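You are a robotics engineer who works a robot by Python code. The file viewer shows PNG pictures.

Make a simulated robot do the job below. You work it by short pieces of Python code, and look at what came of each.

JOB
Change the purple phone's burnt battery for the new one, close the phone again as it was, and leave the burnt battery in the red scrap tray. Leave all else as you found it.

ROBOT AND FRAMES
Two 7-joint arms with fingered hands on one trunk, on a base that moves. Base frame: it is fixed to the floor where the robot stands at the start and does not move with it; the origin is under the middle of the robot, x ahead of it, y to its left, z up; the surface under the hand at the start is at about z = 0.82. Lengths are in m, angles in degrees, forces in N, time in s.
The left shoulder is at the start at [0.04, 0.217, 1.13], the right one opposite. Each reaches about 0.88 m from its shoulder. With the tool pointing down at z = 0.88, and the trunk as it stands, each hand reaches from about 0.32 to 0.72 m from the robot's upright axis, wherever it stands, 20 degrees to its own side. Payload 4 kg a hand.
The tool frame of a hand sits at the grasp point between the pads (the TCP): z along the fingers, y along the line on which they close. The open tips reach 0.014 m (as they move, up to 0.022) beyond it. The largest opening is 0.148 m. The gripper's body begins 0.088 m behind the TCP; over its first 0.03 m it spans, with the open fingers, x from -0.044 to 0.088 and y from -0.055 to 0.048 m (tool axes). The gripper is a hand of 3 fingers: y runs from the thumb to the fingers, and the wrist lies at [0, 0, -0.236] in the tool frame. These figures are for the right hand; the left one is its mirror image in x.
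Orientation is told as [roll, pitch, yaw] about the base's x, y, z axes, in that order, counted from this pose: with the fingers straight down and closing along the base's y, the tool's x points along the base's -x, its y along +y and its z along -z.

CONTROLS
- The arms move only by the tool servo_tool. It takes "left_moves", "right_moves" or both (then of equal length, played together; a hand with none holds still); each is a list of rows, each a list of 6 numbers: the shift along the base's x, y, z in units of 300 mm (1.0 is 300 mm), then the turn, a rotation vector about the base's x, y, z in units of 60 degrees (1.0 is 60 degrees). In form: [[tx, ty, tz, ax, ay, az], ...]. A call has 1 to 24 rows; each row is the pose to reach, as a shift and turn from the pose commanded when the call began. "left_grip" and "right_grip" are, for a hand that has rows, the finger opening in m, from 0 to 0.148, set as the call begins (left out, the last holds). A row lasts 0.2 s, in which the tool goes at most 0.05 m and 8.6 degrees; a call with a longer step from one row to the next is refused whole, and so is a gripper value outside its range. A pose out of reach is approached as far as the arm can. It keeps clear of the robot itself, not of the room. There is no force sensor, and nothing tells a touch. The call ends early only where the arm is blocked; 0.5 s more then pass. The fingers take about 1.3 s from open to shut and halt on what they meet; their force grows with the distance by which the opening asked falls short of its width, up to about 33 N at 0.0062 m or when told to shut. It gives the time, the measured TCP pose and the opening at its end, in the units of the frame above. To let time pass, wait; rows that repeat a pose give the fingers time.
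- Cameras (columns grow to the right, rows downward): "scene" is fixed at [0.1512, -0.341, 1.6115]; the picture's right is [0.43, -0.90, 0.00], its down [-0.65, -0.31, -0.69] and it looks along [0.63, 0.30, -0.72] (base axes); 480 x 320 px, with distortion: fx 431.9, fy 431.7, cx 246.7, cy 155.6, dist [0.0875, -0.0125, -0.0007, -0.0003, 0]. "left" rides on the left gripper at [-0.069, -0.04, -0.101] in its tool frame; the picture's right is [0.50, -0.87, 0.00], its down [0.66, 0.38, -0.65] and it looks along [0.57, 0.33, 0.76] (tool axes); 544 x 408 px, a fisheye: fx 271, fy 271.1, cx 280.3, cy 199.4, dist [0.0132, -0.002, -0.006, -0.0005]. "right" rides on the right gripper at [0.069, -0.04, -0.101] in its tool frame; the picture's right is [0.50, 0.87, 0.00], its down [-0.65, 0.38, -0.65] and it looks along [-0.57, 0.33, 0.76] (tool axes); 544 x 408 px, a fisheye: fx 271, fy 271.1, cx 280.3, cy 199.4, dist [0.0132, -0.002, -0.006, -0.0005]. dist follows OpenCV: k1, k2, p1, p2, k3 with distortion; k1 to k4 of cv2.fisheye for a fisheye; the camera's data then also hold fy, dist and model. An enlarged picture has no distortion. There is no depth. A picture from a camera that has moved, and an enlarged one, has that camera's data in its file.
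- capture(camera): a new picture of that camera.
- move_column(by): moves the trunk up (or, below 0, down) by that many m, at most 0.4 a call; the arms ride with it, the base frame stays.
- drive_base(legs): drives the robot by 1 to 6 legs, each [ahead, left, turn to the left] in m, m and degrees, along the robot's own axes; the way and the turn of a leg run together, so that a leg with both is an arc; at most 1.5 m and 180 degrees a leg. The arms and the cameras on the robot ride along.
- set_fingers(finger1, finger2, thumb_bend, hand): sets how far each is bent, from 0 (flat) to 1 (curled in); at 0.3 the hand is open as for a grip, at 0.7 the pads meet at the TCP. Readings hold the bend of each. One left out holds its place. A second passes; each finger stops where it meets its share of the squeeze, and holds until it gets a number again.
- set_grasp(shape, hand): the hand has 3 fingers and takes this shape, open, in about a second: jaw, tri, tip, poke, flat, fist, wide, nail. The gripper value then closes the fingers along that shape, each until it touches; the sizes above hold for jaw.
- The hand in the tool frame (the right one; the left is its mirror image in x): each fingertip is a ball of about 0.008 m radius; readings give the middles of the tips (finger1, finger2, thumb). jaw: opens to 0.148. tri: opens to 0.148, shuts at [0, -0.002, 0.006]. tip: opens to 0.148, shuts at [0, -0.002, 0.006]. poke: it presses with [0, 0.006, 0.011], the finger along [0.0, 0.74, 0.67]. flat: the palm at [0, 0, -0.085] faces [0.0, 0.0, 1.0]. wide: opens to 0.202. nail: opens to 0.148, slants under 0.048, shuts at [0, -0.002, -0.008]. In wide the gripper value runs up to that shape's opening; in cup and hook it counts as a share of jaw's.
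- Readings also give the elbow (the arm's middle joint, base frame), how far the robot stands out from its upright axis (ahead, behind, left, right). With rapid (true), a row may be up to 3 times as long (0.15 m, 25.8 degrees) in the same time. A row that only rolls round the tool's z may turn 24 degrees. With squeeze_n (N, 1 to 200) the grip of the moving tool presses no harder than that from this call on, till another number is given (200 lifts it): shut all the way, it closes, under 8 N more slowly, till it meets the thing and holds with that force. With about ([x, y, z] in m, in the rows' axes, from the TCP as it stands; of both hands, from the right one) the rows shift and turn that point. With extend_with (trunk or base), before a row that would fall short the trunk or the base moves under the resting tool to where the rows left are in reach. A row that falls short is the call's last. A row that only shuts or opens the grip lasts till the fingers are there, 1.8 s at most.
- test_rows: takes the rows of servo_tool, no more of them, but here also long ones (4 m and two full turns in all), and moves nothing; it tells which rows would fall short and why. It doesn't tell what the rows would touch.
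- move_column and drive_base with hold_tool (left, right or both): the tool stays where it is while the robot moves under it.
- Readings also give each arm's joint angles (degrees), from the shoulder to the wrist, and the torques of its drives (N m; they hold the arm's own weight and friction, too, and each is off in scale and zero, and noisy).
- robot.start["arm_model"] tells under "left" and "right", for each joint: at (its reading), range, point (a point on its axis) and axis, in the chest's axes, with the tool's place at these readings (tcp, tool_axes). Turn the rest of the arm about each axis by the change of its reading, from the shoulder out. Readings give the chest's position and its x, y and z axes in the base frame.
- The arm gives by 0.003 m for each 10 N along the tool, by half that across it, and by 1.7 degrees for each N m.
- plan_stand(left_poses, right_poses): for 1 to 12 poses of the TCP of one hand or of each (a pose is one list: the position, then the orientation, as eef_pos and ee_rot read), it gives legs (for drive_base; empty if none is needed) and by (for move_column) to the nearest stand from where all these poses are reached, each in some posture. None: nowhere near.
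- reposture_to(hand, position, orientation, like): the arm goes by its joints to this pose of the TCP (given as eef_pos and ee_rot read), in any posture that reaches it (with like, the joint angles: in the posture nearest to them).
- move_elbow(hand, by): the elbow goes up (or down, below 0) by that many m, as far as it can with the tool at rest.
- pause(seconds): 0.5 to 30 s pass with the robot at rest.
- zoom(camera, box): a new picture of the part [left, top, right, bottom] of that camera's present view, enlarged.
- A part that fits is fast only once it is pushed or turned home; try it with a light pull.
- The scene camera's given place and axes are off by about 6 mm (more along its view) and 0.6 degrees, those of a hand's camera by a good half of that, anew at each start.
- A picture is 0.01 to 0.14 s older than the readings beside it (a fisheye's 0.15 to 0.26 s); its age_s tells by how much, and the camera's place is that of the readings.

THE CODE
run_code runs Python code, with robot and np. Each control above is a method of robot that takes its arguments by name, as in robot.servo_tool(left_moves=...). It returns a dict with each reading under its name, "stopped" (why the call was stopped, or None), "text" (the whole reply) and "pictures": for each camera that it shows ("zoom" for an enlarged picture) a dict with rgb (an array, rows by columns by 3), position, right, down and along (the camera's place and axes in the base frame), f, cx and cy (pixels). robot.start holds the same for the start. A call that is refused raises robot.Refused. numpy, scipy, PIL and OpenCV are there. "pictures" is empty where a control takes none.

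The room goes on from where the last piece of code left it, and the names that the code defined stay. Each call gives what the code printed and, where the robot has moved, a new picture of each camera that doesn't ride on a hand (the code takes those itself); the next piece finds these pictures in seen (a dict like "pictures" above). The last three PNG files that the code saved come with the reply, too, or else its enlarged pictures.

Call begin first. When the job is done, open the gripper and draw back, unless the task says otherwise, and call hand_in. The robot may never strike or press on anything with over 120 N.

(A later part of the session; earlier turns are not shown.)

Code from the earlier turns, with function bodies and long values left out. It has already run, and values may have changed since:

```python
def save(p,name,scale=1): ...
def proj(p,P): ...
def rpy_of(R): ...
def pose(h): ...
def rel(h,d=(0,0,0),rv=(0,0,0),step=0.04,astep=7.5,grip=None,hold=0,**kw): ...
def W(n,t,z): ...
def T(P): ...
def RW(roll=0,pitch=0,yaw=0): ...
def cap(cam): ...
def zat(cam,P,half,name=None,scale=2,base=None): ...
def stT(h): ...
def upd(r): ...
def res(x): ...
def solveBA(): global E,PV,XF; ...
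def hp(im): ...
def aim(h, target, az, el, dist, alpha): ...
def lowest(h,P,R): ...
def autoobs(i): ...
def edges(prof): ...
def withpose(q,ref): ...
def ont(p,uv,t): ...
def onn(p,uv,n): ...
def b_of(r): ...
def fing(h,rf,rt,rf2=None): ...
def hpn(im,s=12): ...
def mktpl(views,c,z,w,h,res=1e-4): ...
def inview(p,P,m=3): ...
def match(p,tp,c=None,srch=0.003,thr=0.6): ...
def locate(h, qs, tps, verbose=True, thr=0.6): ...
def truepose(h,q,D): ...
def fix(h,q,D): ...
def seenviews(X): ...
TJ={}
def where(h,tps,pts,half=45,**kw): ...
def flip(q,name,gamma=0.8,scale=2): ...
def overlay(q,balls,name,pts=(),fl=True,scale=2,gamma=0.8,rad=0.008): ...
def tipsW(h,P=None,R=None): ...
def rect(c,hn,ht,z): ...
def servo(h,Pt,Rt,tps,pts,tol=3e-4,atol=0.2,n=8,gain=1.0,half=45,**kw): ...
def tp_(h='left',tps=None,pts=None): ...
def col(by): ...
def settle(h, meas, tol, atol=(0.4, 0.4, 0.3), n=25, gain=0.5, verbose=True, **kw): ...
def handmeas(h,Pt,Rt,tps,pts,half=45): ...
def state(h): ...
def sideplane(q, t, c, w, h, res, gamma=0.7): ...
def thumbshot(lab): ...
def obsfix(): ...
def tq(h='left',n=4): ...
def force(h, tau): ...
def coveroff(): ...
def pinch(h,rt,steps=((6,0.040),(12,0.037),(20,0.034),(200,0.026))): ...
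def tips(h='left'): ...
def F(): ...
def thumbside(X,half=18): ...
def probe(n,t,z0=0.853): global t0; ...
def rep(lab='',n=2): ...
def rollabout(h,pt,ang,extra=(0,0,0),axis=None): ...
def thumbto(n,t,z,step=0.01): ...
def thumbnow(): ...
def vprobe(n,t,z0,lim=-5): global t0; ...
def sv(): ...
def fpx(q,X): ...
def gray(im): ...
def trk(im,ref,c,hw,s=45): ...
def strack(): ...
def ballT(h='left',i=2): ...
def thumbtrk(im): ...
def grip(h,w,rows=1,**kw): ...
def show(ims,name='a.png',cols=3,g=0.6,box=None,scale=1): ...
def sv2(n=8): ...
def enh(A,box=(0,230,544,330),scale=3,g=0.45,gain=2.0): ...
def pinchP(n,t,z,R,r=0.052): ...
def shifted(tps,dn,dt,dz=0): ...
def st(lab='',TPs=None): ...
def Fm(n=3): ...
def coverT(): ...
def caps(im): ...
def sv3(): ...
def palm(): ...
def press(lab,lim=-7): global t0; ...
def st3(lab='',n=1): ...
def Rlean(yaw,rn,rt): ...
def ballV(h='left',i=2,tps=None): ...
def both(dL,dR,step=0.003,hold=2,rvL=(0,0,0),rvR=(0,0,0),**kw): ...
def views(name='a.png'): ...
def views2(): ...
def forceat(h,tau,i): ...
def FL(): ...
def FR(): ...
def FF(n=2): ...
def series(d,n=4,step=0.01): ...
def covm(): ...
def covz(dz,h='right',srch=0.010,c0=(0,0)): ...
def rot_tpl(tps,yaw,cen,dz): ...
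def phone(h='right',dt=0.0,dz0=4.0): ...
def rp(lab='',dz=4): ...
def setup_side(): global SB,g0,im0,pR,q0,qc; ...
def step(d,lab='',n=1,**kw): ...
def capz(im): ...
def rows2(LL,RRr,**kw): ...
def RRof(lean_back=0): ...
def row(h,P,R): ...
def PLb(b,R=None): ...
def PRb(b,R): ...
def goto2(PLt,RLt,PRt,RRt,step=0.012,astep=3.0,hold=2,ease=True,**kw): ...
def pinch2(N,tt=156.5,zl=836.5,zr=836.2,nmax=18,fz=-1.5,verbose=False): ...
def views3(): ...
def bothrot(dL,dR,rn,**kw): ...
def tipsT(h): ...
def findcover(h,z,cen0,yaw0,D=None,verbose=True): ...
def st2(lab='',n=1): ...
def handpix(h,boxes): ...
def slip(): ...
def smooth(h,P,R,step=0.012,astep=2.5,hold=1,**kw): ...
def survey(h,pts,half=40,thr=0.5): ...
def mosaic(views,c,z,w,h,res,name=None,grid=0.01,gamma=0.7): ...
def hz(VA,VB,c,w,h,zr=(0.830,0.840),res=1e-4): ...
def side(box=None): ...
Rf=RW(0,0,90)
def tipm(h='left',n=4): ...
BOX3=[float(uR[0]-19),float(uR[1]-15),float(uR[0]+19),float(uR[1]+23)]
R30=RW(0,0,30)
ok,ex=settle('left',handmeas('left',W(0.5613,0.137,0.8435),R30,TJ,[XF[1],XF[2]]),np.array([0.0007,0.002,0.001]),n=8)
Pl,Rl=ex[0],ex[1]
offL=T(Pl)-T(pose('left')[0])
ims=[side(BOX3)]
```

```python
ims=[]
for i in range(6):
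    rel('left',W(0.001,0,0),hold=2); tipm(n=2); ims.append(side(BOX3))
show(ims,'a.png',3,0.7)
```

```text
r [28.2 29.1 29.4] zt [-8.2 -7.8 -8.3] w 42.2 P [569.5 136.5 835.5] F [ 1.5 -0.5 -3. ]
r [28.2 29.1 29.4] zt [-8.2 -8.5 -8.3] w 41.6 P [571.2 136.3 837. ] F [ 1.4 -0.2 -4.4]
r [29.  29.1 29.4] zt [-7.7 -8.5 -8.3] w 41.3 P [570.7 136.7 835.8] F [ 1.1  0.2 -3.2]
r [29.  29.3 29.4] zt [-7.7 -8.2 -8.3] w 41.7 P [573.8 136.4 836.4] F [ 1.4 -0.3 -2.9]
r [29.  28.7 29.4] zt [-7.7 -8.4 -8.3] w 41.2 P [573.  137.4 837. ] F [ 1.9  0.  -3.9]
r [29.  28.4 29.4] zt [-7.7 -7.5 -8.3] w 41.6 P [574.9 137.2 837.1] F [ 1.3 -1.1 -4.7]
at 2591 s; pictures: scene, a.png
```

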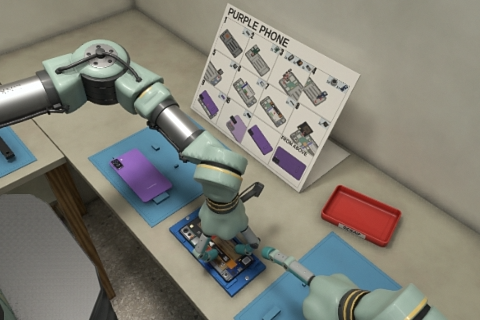

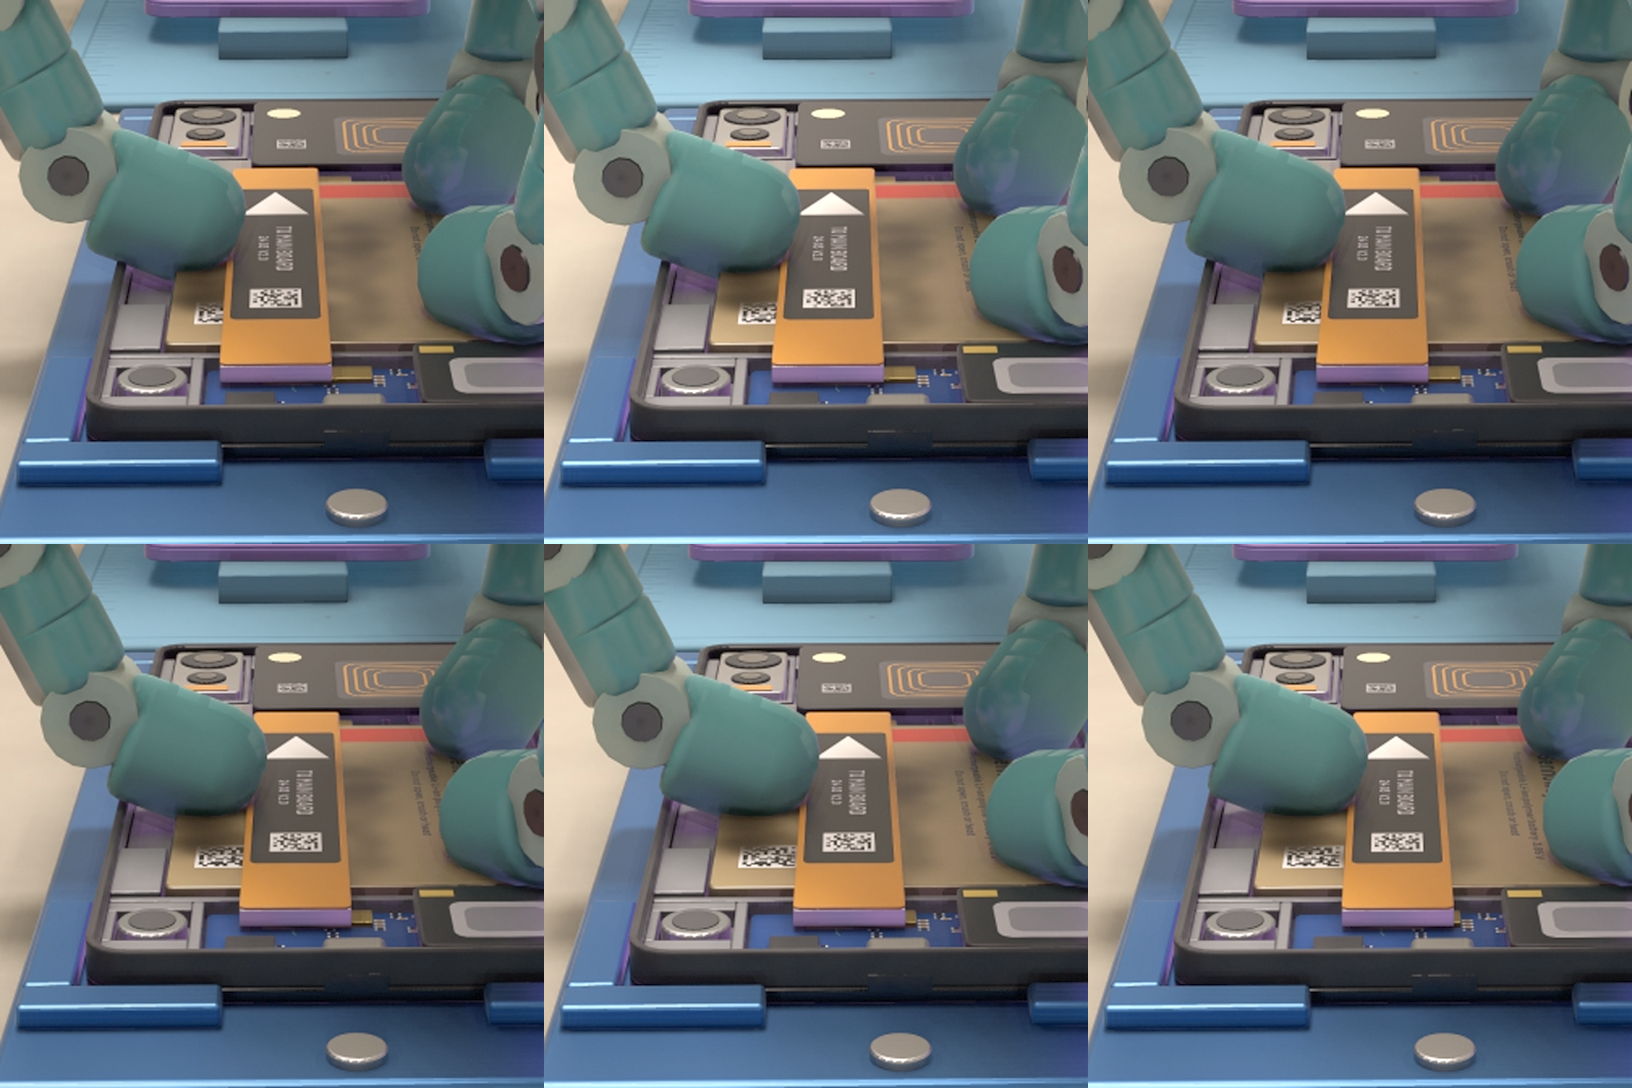

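```python
rel('left',W(-0.002,0,0.002),hold=1); rel('left',W(0,0,0.010),step=0.004,hold=1); grip('left',0.030,rows=3,squeeze_n=10)
smooth('left',W(0.5548,0.137,0.848),Rf,step=0.005,astep=5)
ok,ex=settle('left',handmeas('left',W(0.5548,0.137,0.8405),Rf,TJ,[XF[1],XF[2]]),np.array([0.0006,0.0015,0.001]),n=8)
Pl,Rl=ex[0],ex[1]; offL=T(Pl)-T(pose('left')[0]); print('true',T(Pl)*1000,'off',offL*1000)
t0=tq('left',4).mean(0)
ims=[side(BOX3)]
for i in range(8):
    rel('left',W(0,0,-0.001),hold=2)
    if Fm(3)[2]<-2: break
tipm(n=2); ims.append(side(BOX3))
for w in (0.022,0.018,0.014,0.010):
    grip('left',w,rows=3,squeeze_n=5); tipm(n=2); ims.append(side(BOX3))
show(ims,'a.png',3,0.7)
```

```text
0 err [ 1.06  0.63 -6.13] [ 0.1  -0.16  0.26] 
7 err [ 1.55  0.1  -1.4 ] [ 0.31  0.18 -0.29] 
true [553.2479 136.8972 841.8999] off [-0.4018  0.0241  0.0999]
r [23.  23.4 23.6] zt [-8.5 -9.5 -8.7] w 30.1 P [555.8 137.4 836.4] F [ 0.  -0.8 -3.8]
r [18.  17.6 18.3] zt [-9.5 -8.4 -8.7] w 21.6 P [554.4 136.9 834.8] F [ 2.9  0.3 -0.1]
r [17.5 18.8 18.3] zt [-9.6 -8.5 -8.7] w 20.9 P [554.7 136.7 834.6] F [ 2.9 -0.2 -0.8]
r [17.5 18.8 18.3] zt [-9.6 -8.5 -8.7] w 20.8 P [554.4 136.6 834.7] F [ 3.5 -0.1 -1.5]
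r [16.2 18.8 18.3] zt [-8.9 -8.5 -8.7] w 20.3 P [554.4 136.7 834.9] F [ 3.5 -0.4 -1.5]
at 2627 s; pictures: scene, a.png
```

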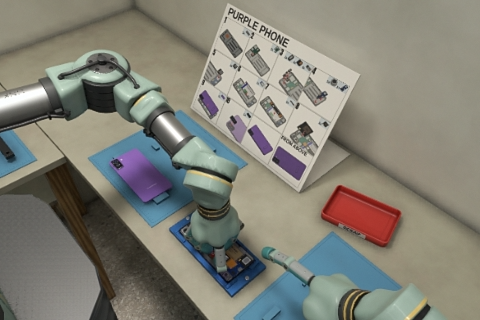

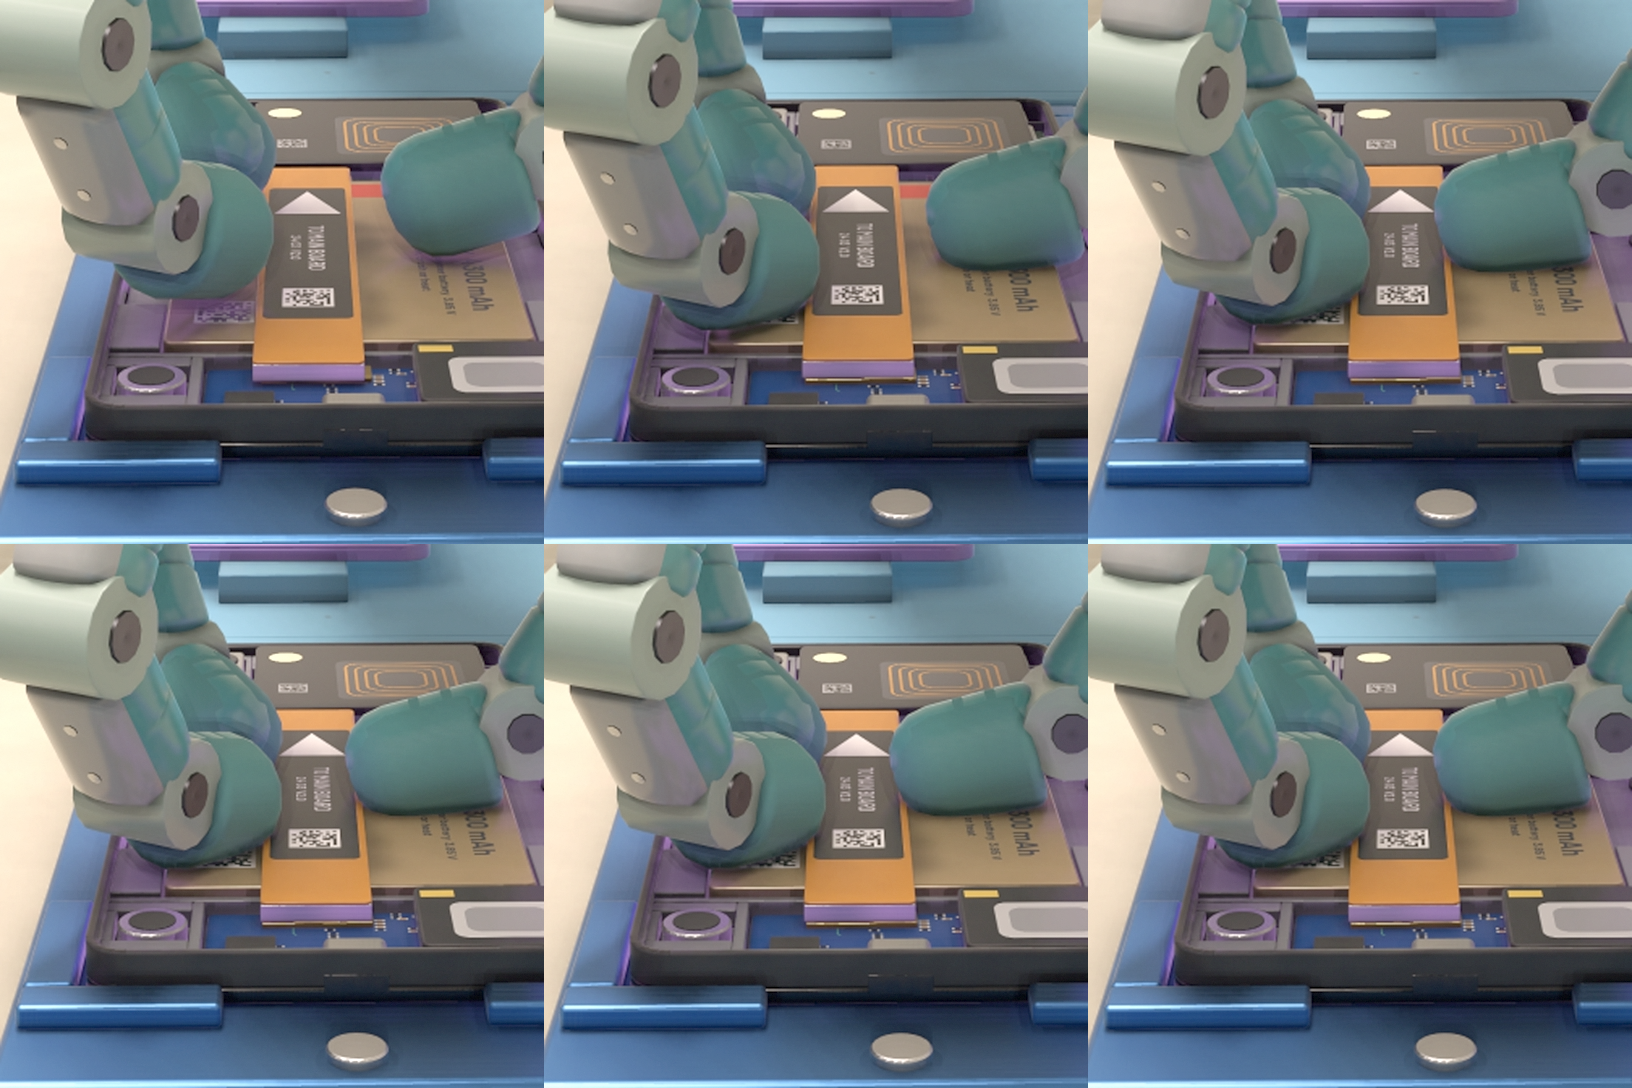

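```python
ims=[side(BOX3)]
grip('left',0.014,rows=3,squeeze_n=8); tipm(n=2); ims.append(side(BOX3))
rel('left',W(0.001,0,0),hold=2); tipm(n=2); ims.append(side(BOX3))
show(ims,'a.png',3,0.7)
q=zat('left',W(0.557,0.138,0.838),90); save(q,'b.png',2)
```

```text
r [17.2 18.8 18.3] zt [-8.9 -8.5 -8.7] w 20.2 P [554.4 136.7 834.9] F [ 3.6 -0.4 -1.2]
r [16.4 17.4 19.5] zt [-8.9 -8.6 -8.4] w 19.5 P [556.4 136.5 835.7] F [ 0.3  0.7 -1.9]
at 2631 s; pictures: scene, a.png, b.png
```

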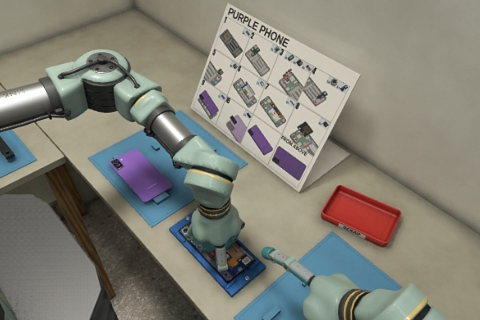

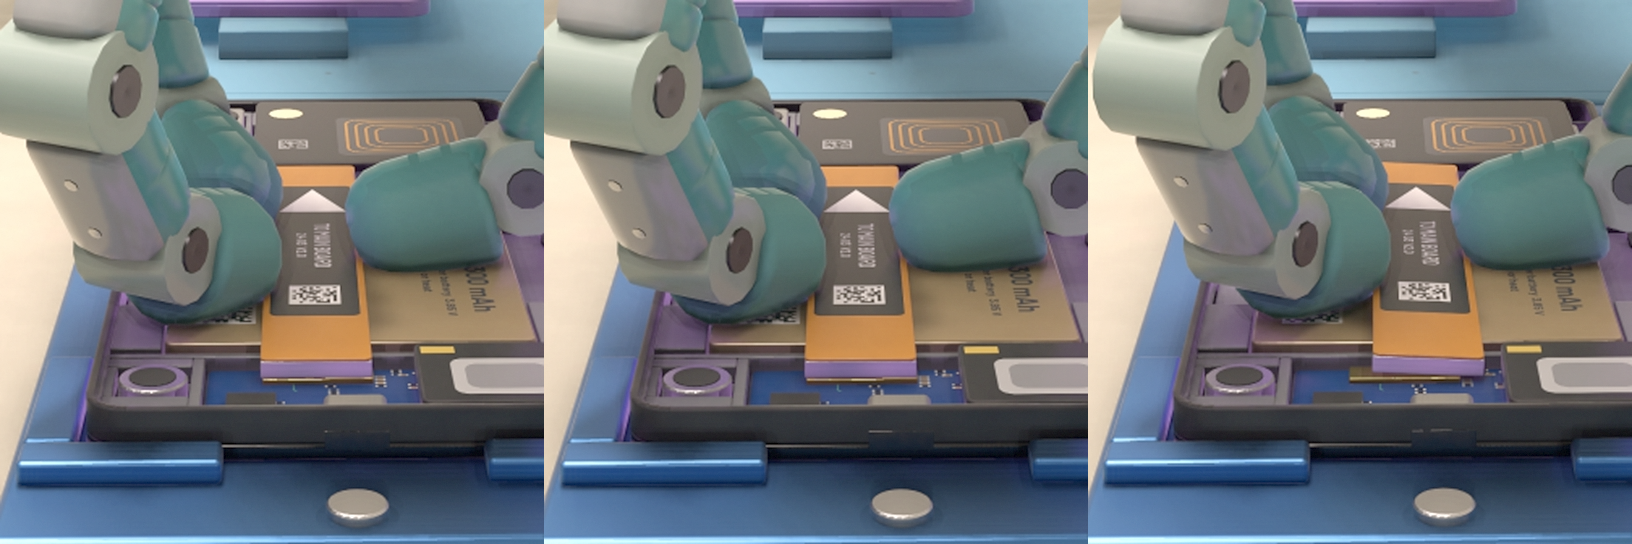

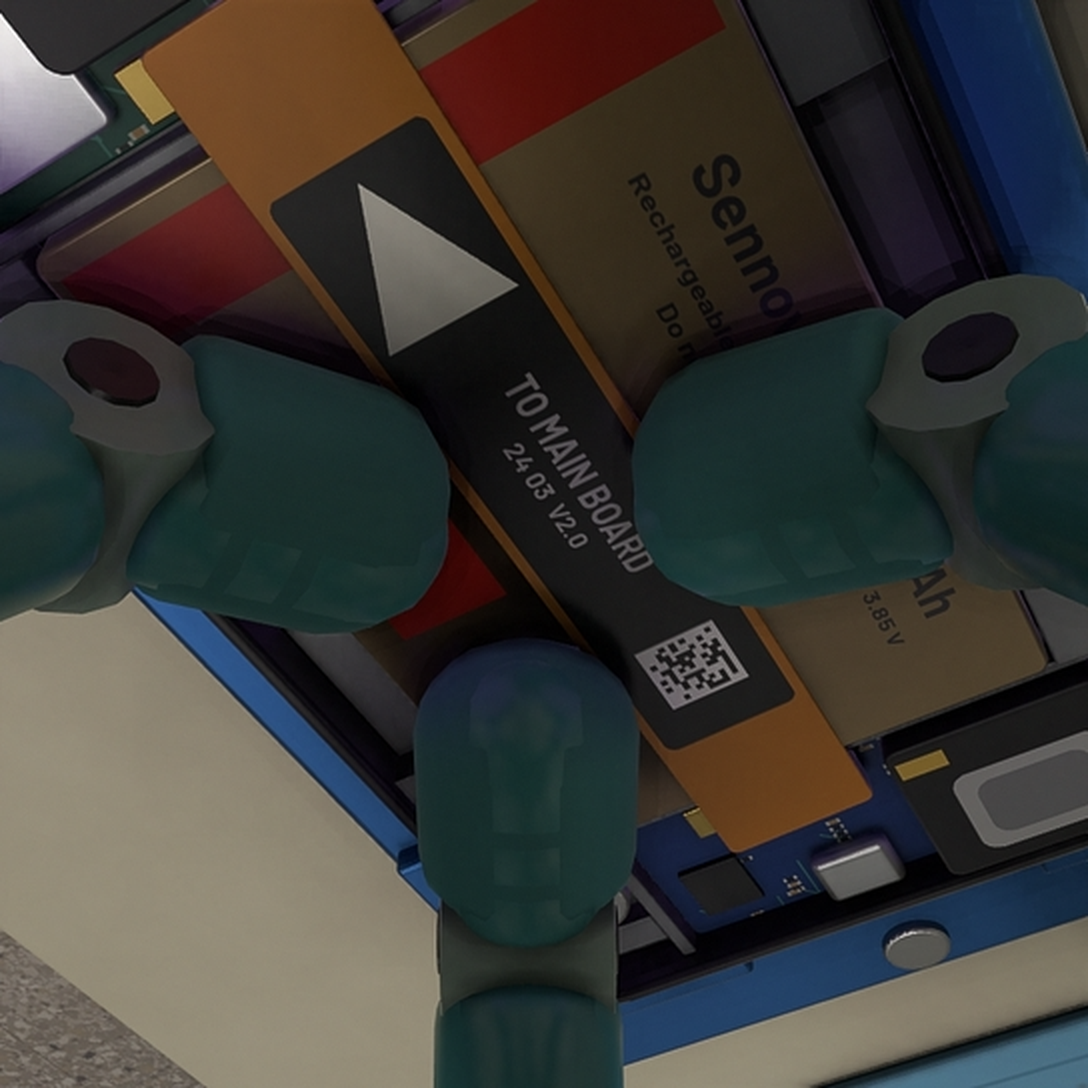

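```python
ims=[]
for dz in (0.002,0.003,0.004):
    rel('left',W(0,0,dz),step=0.002,hold=2); tipm(n=2); ims.append(side(BOX3))
show(ims,'a.png',3,0.7)
q=zat('left',W(0.557,0.138,0.845),120); save(q,'b.png',2)
```

```text
r [16.5 15.3 19.5] zt [-9.6 -8.8 -8.4] w 18.7 P [555.3 137.3 838.2] F [ 0.  -0.2  0.2]
r [16.5 15.3 19.5] zt [-9.6 -8.8 -8.4] w 18.7 P [555.4 136.  840.3] F [-0.1 -0.3  0.7]
r [16.5 15.3 19.5] zt [-9.6 -8.8 -8.4] w 18.7 P [555.1 136.7 843.5] F [-0.   0.   0.6]
at 2637 s; pictures: scene, a.png, b.png
```

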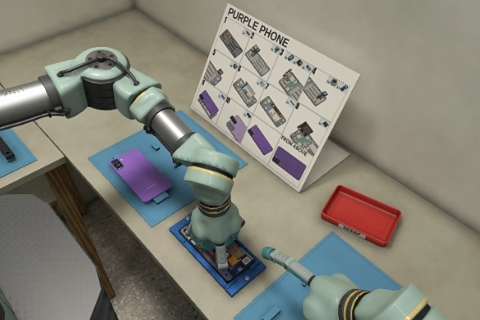

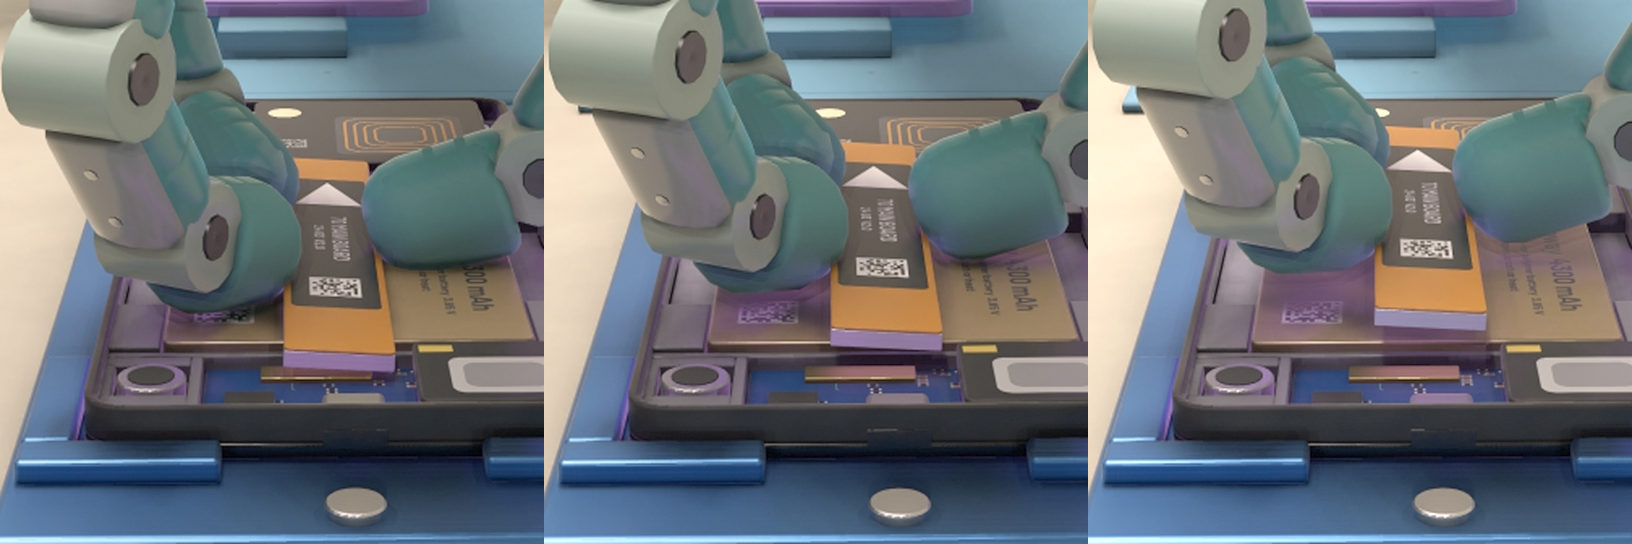

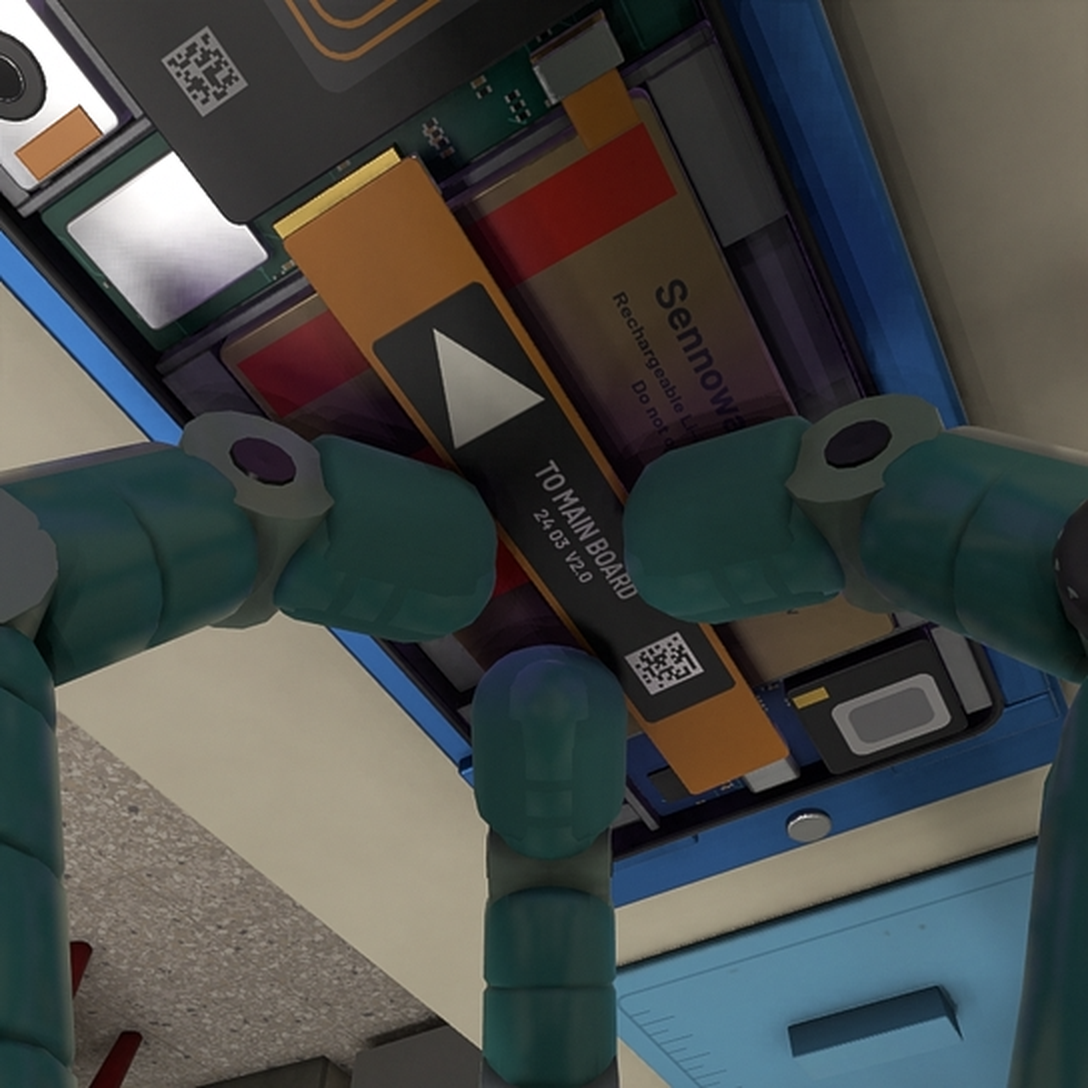

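```python
FLEXGRIP=cap('left')
smooth('left',pose('left')[0]+W(0,0,0.022),Rf,step=0.005)
smooth('left',W(0.675,0.185,0.862),Rf,step=0.010)
smooth('left',W(0.675,0.185,0.829),Rf,step=0.005)
stT('left'); tips('left')
pr=cap('right'); uR=proj(pr,W(0.680,0.170,0.825)); BOX4=[float(uR[0]-22),float(uR[1]-22),float(uR[0]+22),float(uR[1]+22)]
show([side(BOX4)],'a.png',1,0.7,scale=2); save(cap('left'),'b.png',2)
```

```text
left ntz [0.6765 0.1849 0.8287] rpyT [-0.1   0.3  90.42] w 0.0187 q [88.1, 0.1, -103.0, 64.2, -113.4, 91.8, 36.9] t 2643.1
nail [[-13.4, 8.3, -8.7], [13.2, 7.8, -8.8], [0.3, -19.5, -8.4]] r [15.8 15.3 19.5] [0.71, 0.71, 0.57] 0.0187
at 2643 s; pictures: scene, a.png, b.png
```

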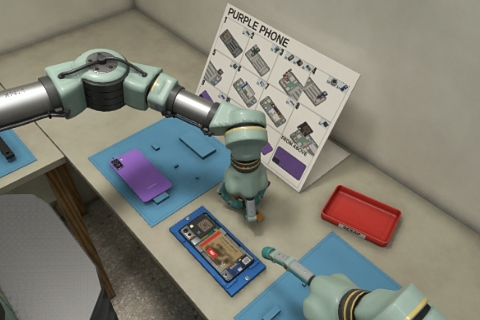

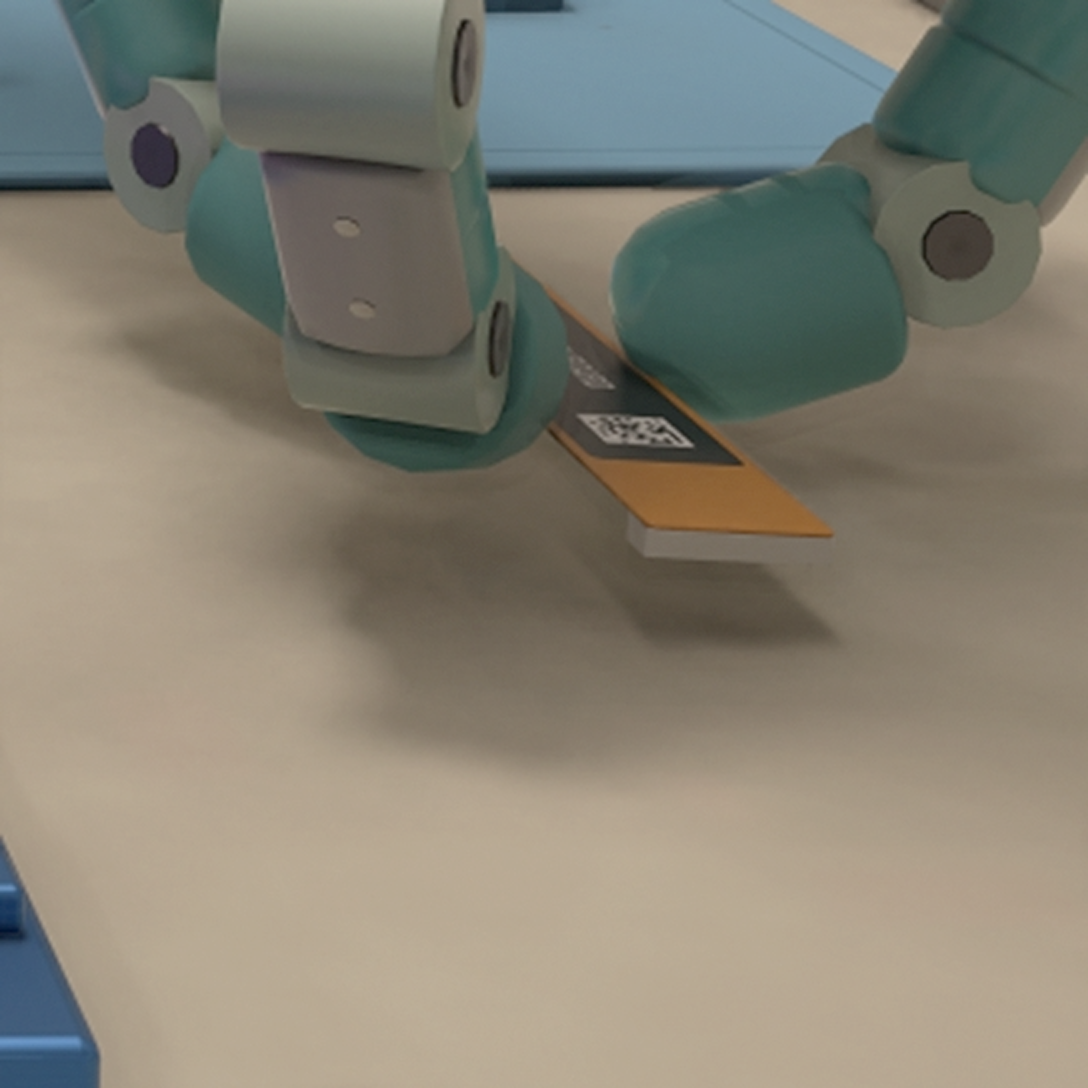

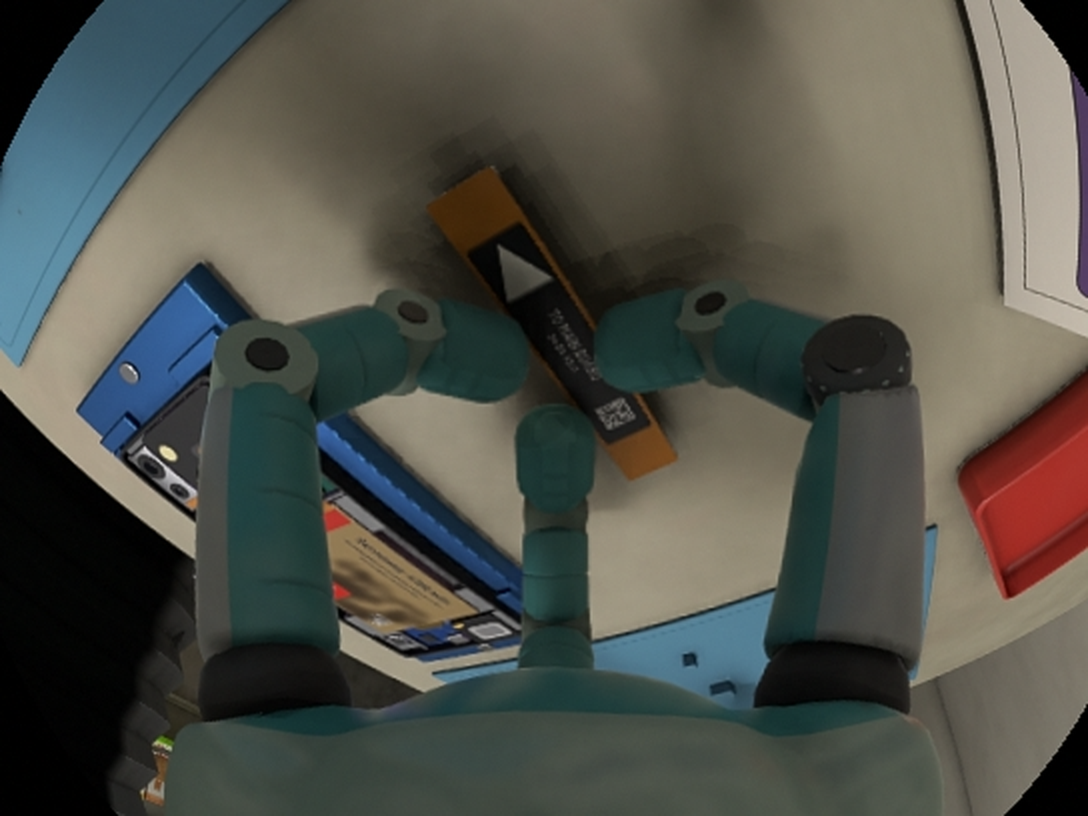

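```python
offL=np.zeros(3); t0=tq('left',3).mean(0); ims=[]
rel('left',W(0,0,-0.004),step=0.001,hold=2); tipm(n=2); ims.append(side(BOX4))
for i in range(4):
    rel('left',W(0,0,-0.001),hold=2); tipm(n=2); ims.append(side(BOX4))
    if Fm(2)[2]<-1.2 or T(pose('left')[0])[2]<0.8215: break
show(ims,'a.png',3,0.7)
```

```text
r [15.8 15.3 19.5] zt [-8.7 -8.8 -8.4] w 18.7 P [674.7 185.4 826. ] F [-0.2 -0.3 -0.3]
r [15.8 15.3 19.5] zt [-8.7 -8.8 -8.4] w 18.7 P [674.6 185.7 825.6] F [-0.1 -0.2 -0. ]
r [15.8 15.3 19.5] zt [-8.7 -8.8 -8.4] w 18.6 P [674.5 184.5 824.1] F [-0.2 -0.  -0.3]
r [15.8 15.3 19.5] zt [-8.7 -8.8 -8.4] w 18.6 P [676.2 185.7 822.8] F [-0.1 -0.1 -0.5]
r [15.8 15.3 19.5] zt [-8.7 -8.8 -8.4] w 18.6 P [676.2 185.7 822.9] F [-0.  -0.1 -0. ]
at 2658 s; pictures: scene, a.png
```

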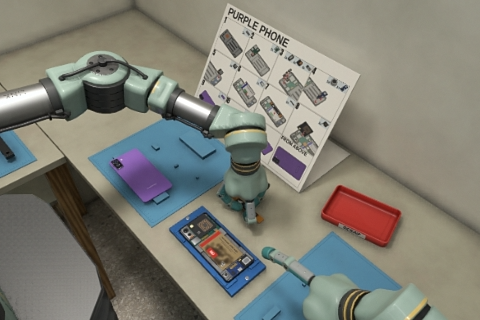

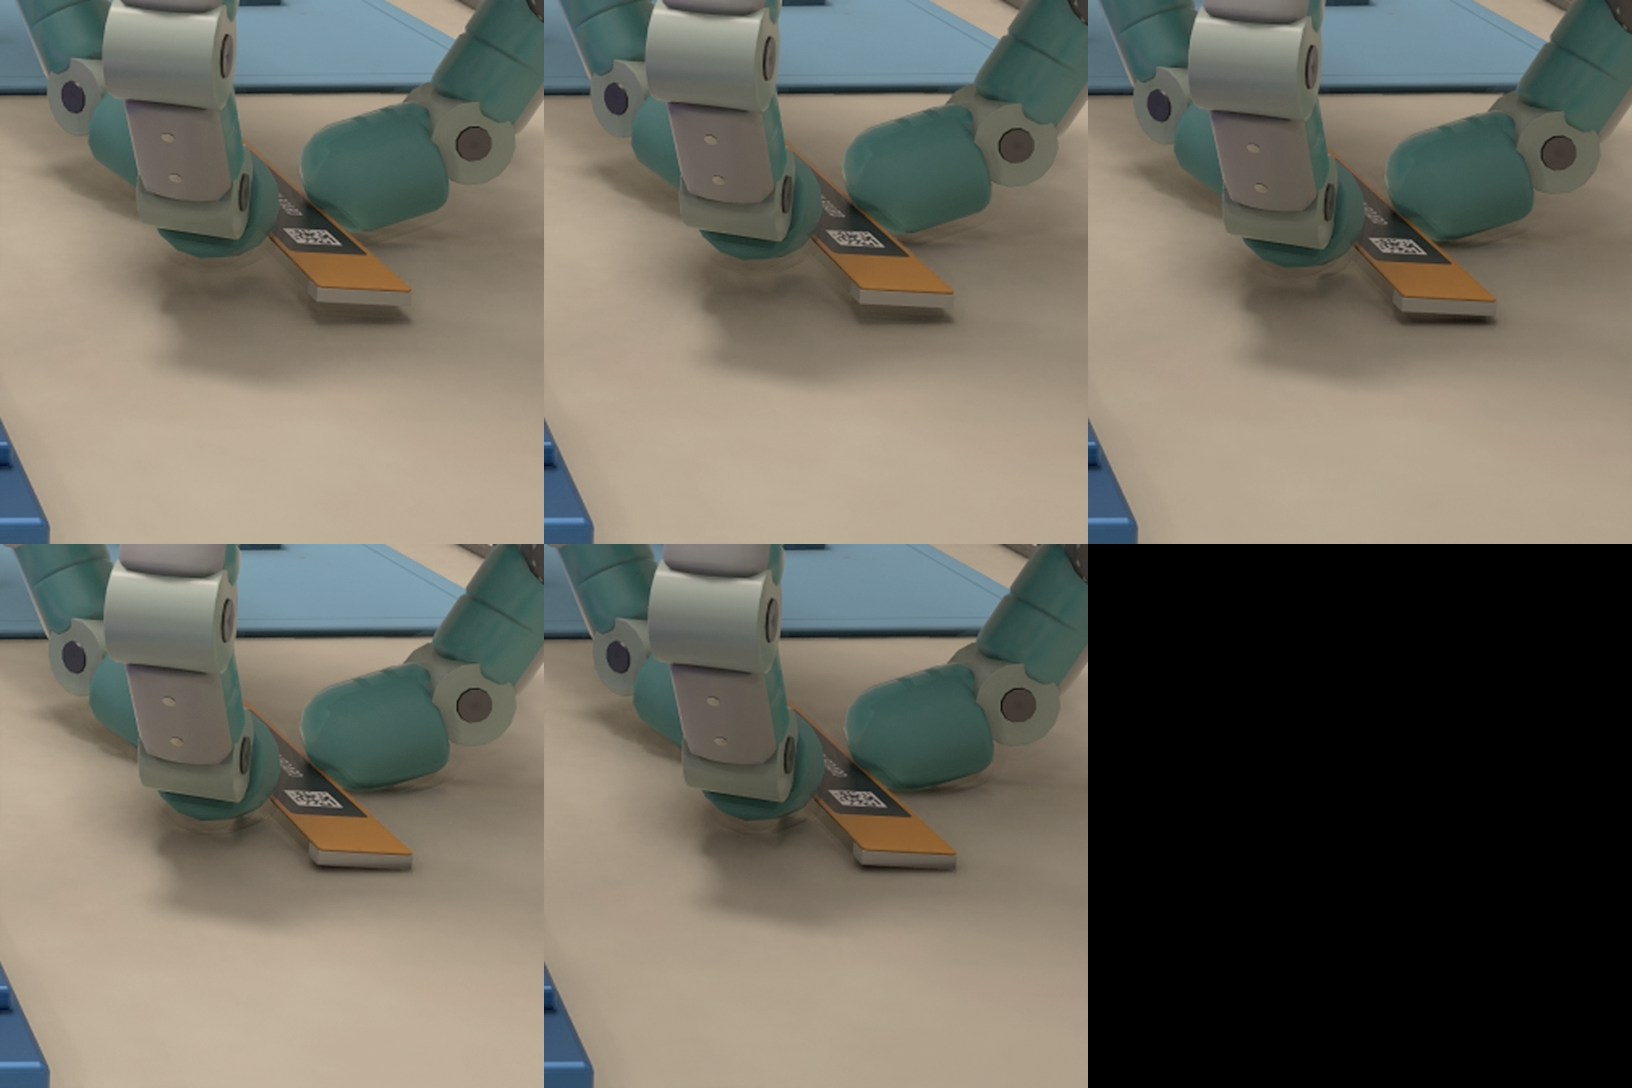

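```python
ims=[]
rel('left',W(0,0,-0.001),hold=2); tipm(n=2); ims.append(side(BOX4))
FLEXPARK=pose('left')
grip('left',0.026,rows=3); grip('left',0.040,rows=3); tipm(n=1); ims.append(side(BOX4))
rel('left',W(0,0,0.012),step=0.003,hold=1); ims.append(side(BOX4))
show(ims,'a.png',3,0.7)
smooth('left',W(0.675,0.185,0.90),Rf,step=0.015)
Pv,Rv=aim('left',W(0.563,0.145,0.837),180,80,0.18,22)
smooth('left',Pv,Rv,step=0.02,astep=5); grip('left',0.13,rows=3,squeeze_n=200); upd(robot.pause(seconds=0.5))
PT2=[W(n,t,0.837) for n in (0.548,0.580) for t in (0.095,0.125,0.155,0.185)]
VNOFLEX=survey('left',PT2)
mosaic([VNOFLEX[0]]+VNOFLEX[1],(0.563,0.138),0.837,0.13,0.085,1e-4,'b.png')
```

```text
r [15.8 15.3 19.5] zt [-8.7 -8.8 -8.4] w 19.4 P [675.2 185.9 821.4] F [-0.3  0.7 -2.9]
r [27.3 27.7 28.4] zt [-7.8 -8.  -6.8] w 38.5 P [676.3 185.9 819.3] F [ 0.  -0.  -0.9]
locate left [('SR', 0.59)] rms mm 0.005
at 2671 s; pictures: scene, a.png, b.png
```

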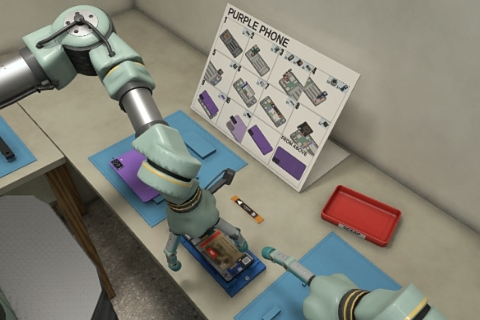

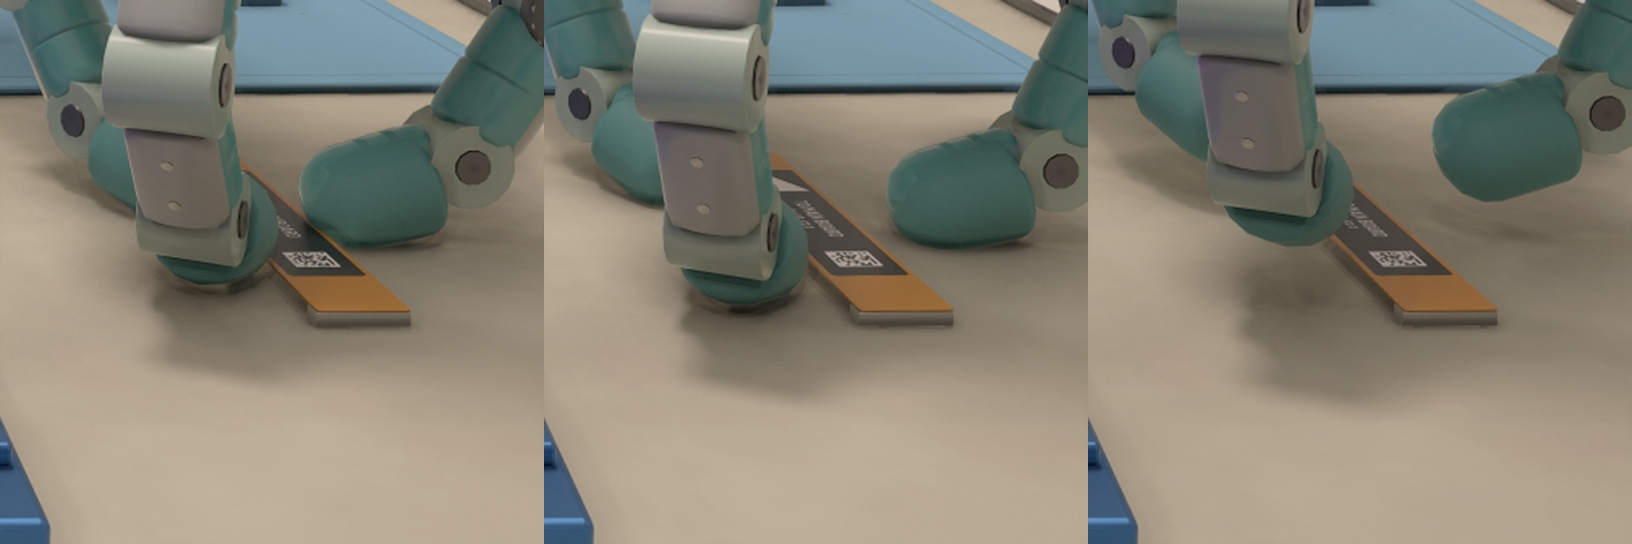

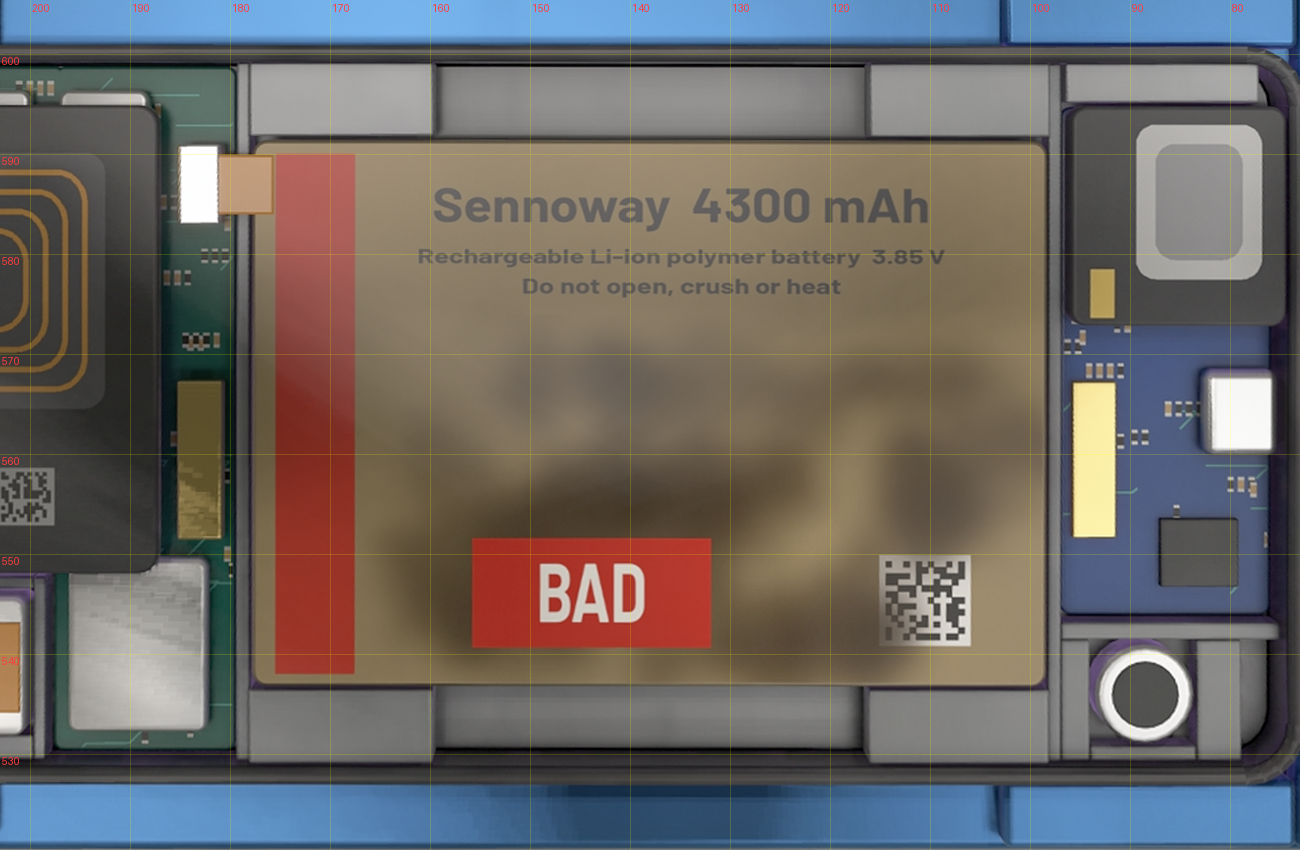

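```python
upd(robot.set_grasp(shape='jaw',hand='left')); grip('left',0.057,rows=3,squeeze_n=200); upd(robot.pause(seconds=0.5))
RB=RW(-4,0,0)
def pinchB(n,t,z,R=None,r=0.035): return pinchP(n,t,z,RB if R is None else R,r)
smooth('left',pinchB(0.5641,0.131,0.872),RB,step=0.015,astep=5)
ok,ex=settle('left',handmeas('left',pinchB(0.5641,0.131,0.852),RB,TJ,[XF[1],XF[2]]),np.array([0.0005,0.0012,0.001]),n=10)
Pl,Rl=ex[0],ex[1]; offL=T(Pl)-T(pose('left')[0]); print('true',T(Pl)*1000,'off',offL*1000); tips('left')
print([(T(x)*1000).round(1).tolist() for x in tipsW('left',Pl,Rl)])
uR=proj(cap('right'),W(0.564,0.125,0.842)); BOX5=[float(uR[0]-46),float(uR[1]-46),float(uR[0]+46),float(uR[1]+46)]
show([side(BOX5)],'a.png',1,0.7,scale=2); save(cap('left'),'b.png',2)
```

```text
0 err [  2.37  -0.64 -19.75] [ 0.12 -0.32  0.22] 
4 err [-0.29 -1.14  0.18] [-0.06 -0.34  0.22] OK
true [564.3904 115.0975 859.0281] off [-0.5157  1.0816  0.2281]
jaw [[-31.7, 18.0, 5.9], [31.1, 18.3, 6.4], [0.5, -36.9, 5.7]] r [36.5 36.1 36.9] [0.55, 0.55, 0.54] 0.0561
[[596.1, 132.5, 851.7], [533.3, 133.0, 851.6], [563.7, 77.9, 855.9]]
at 2683 s; pictures: scene, a.png, b.png
```

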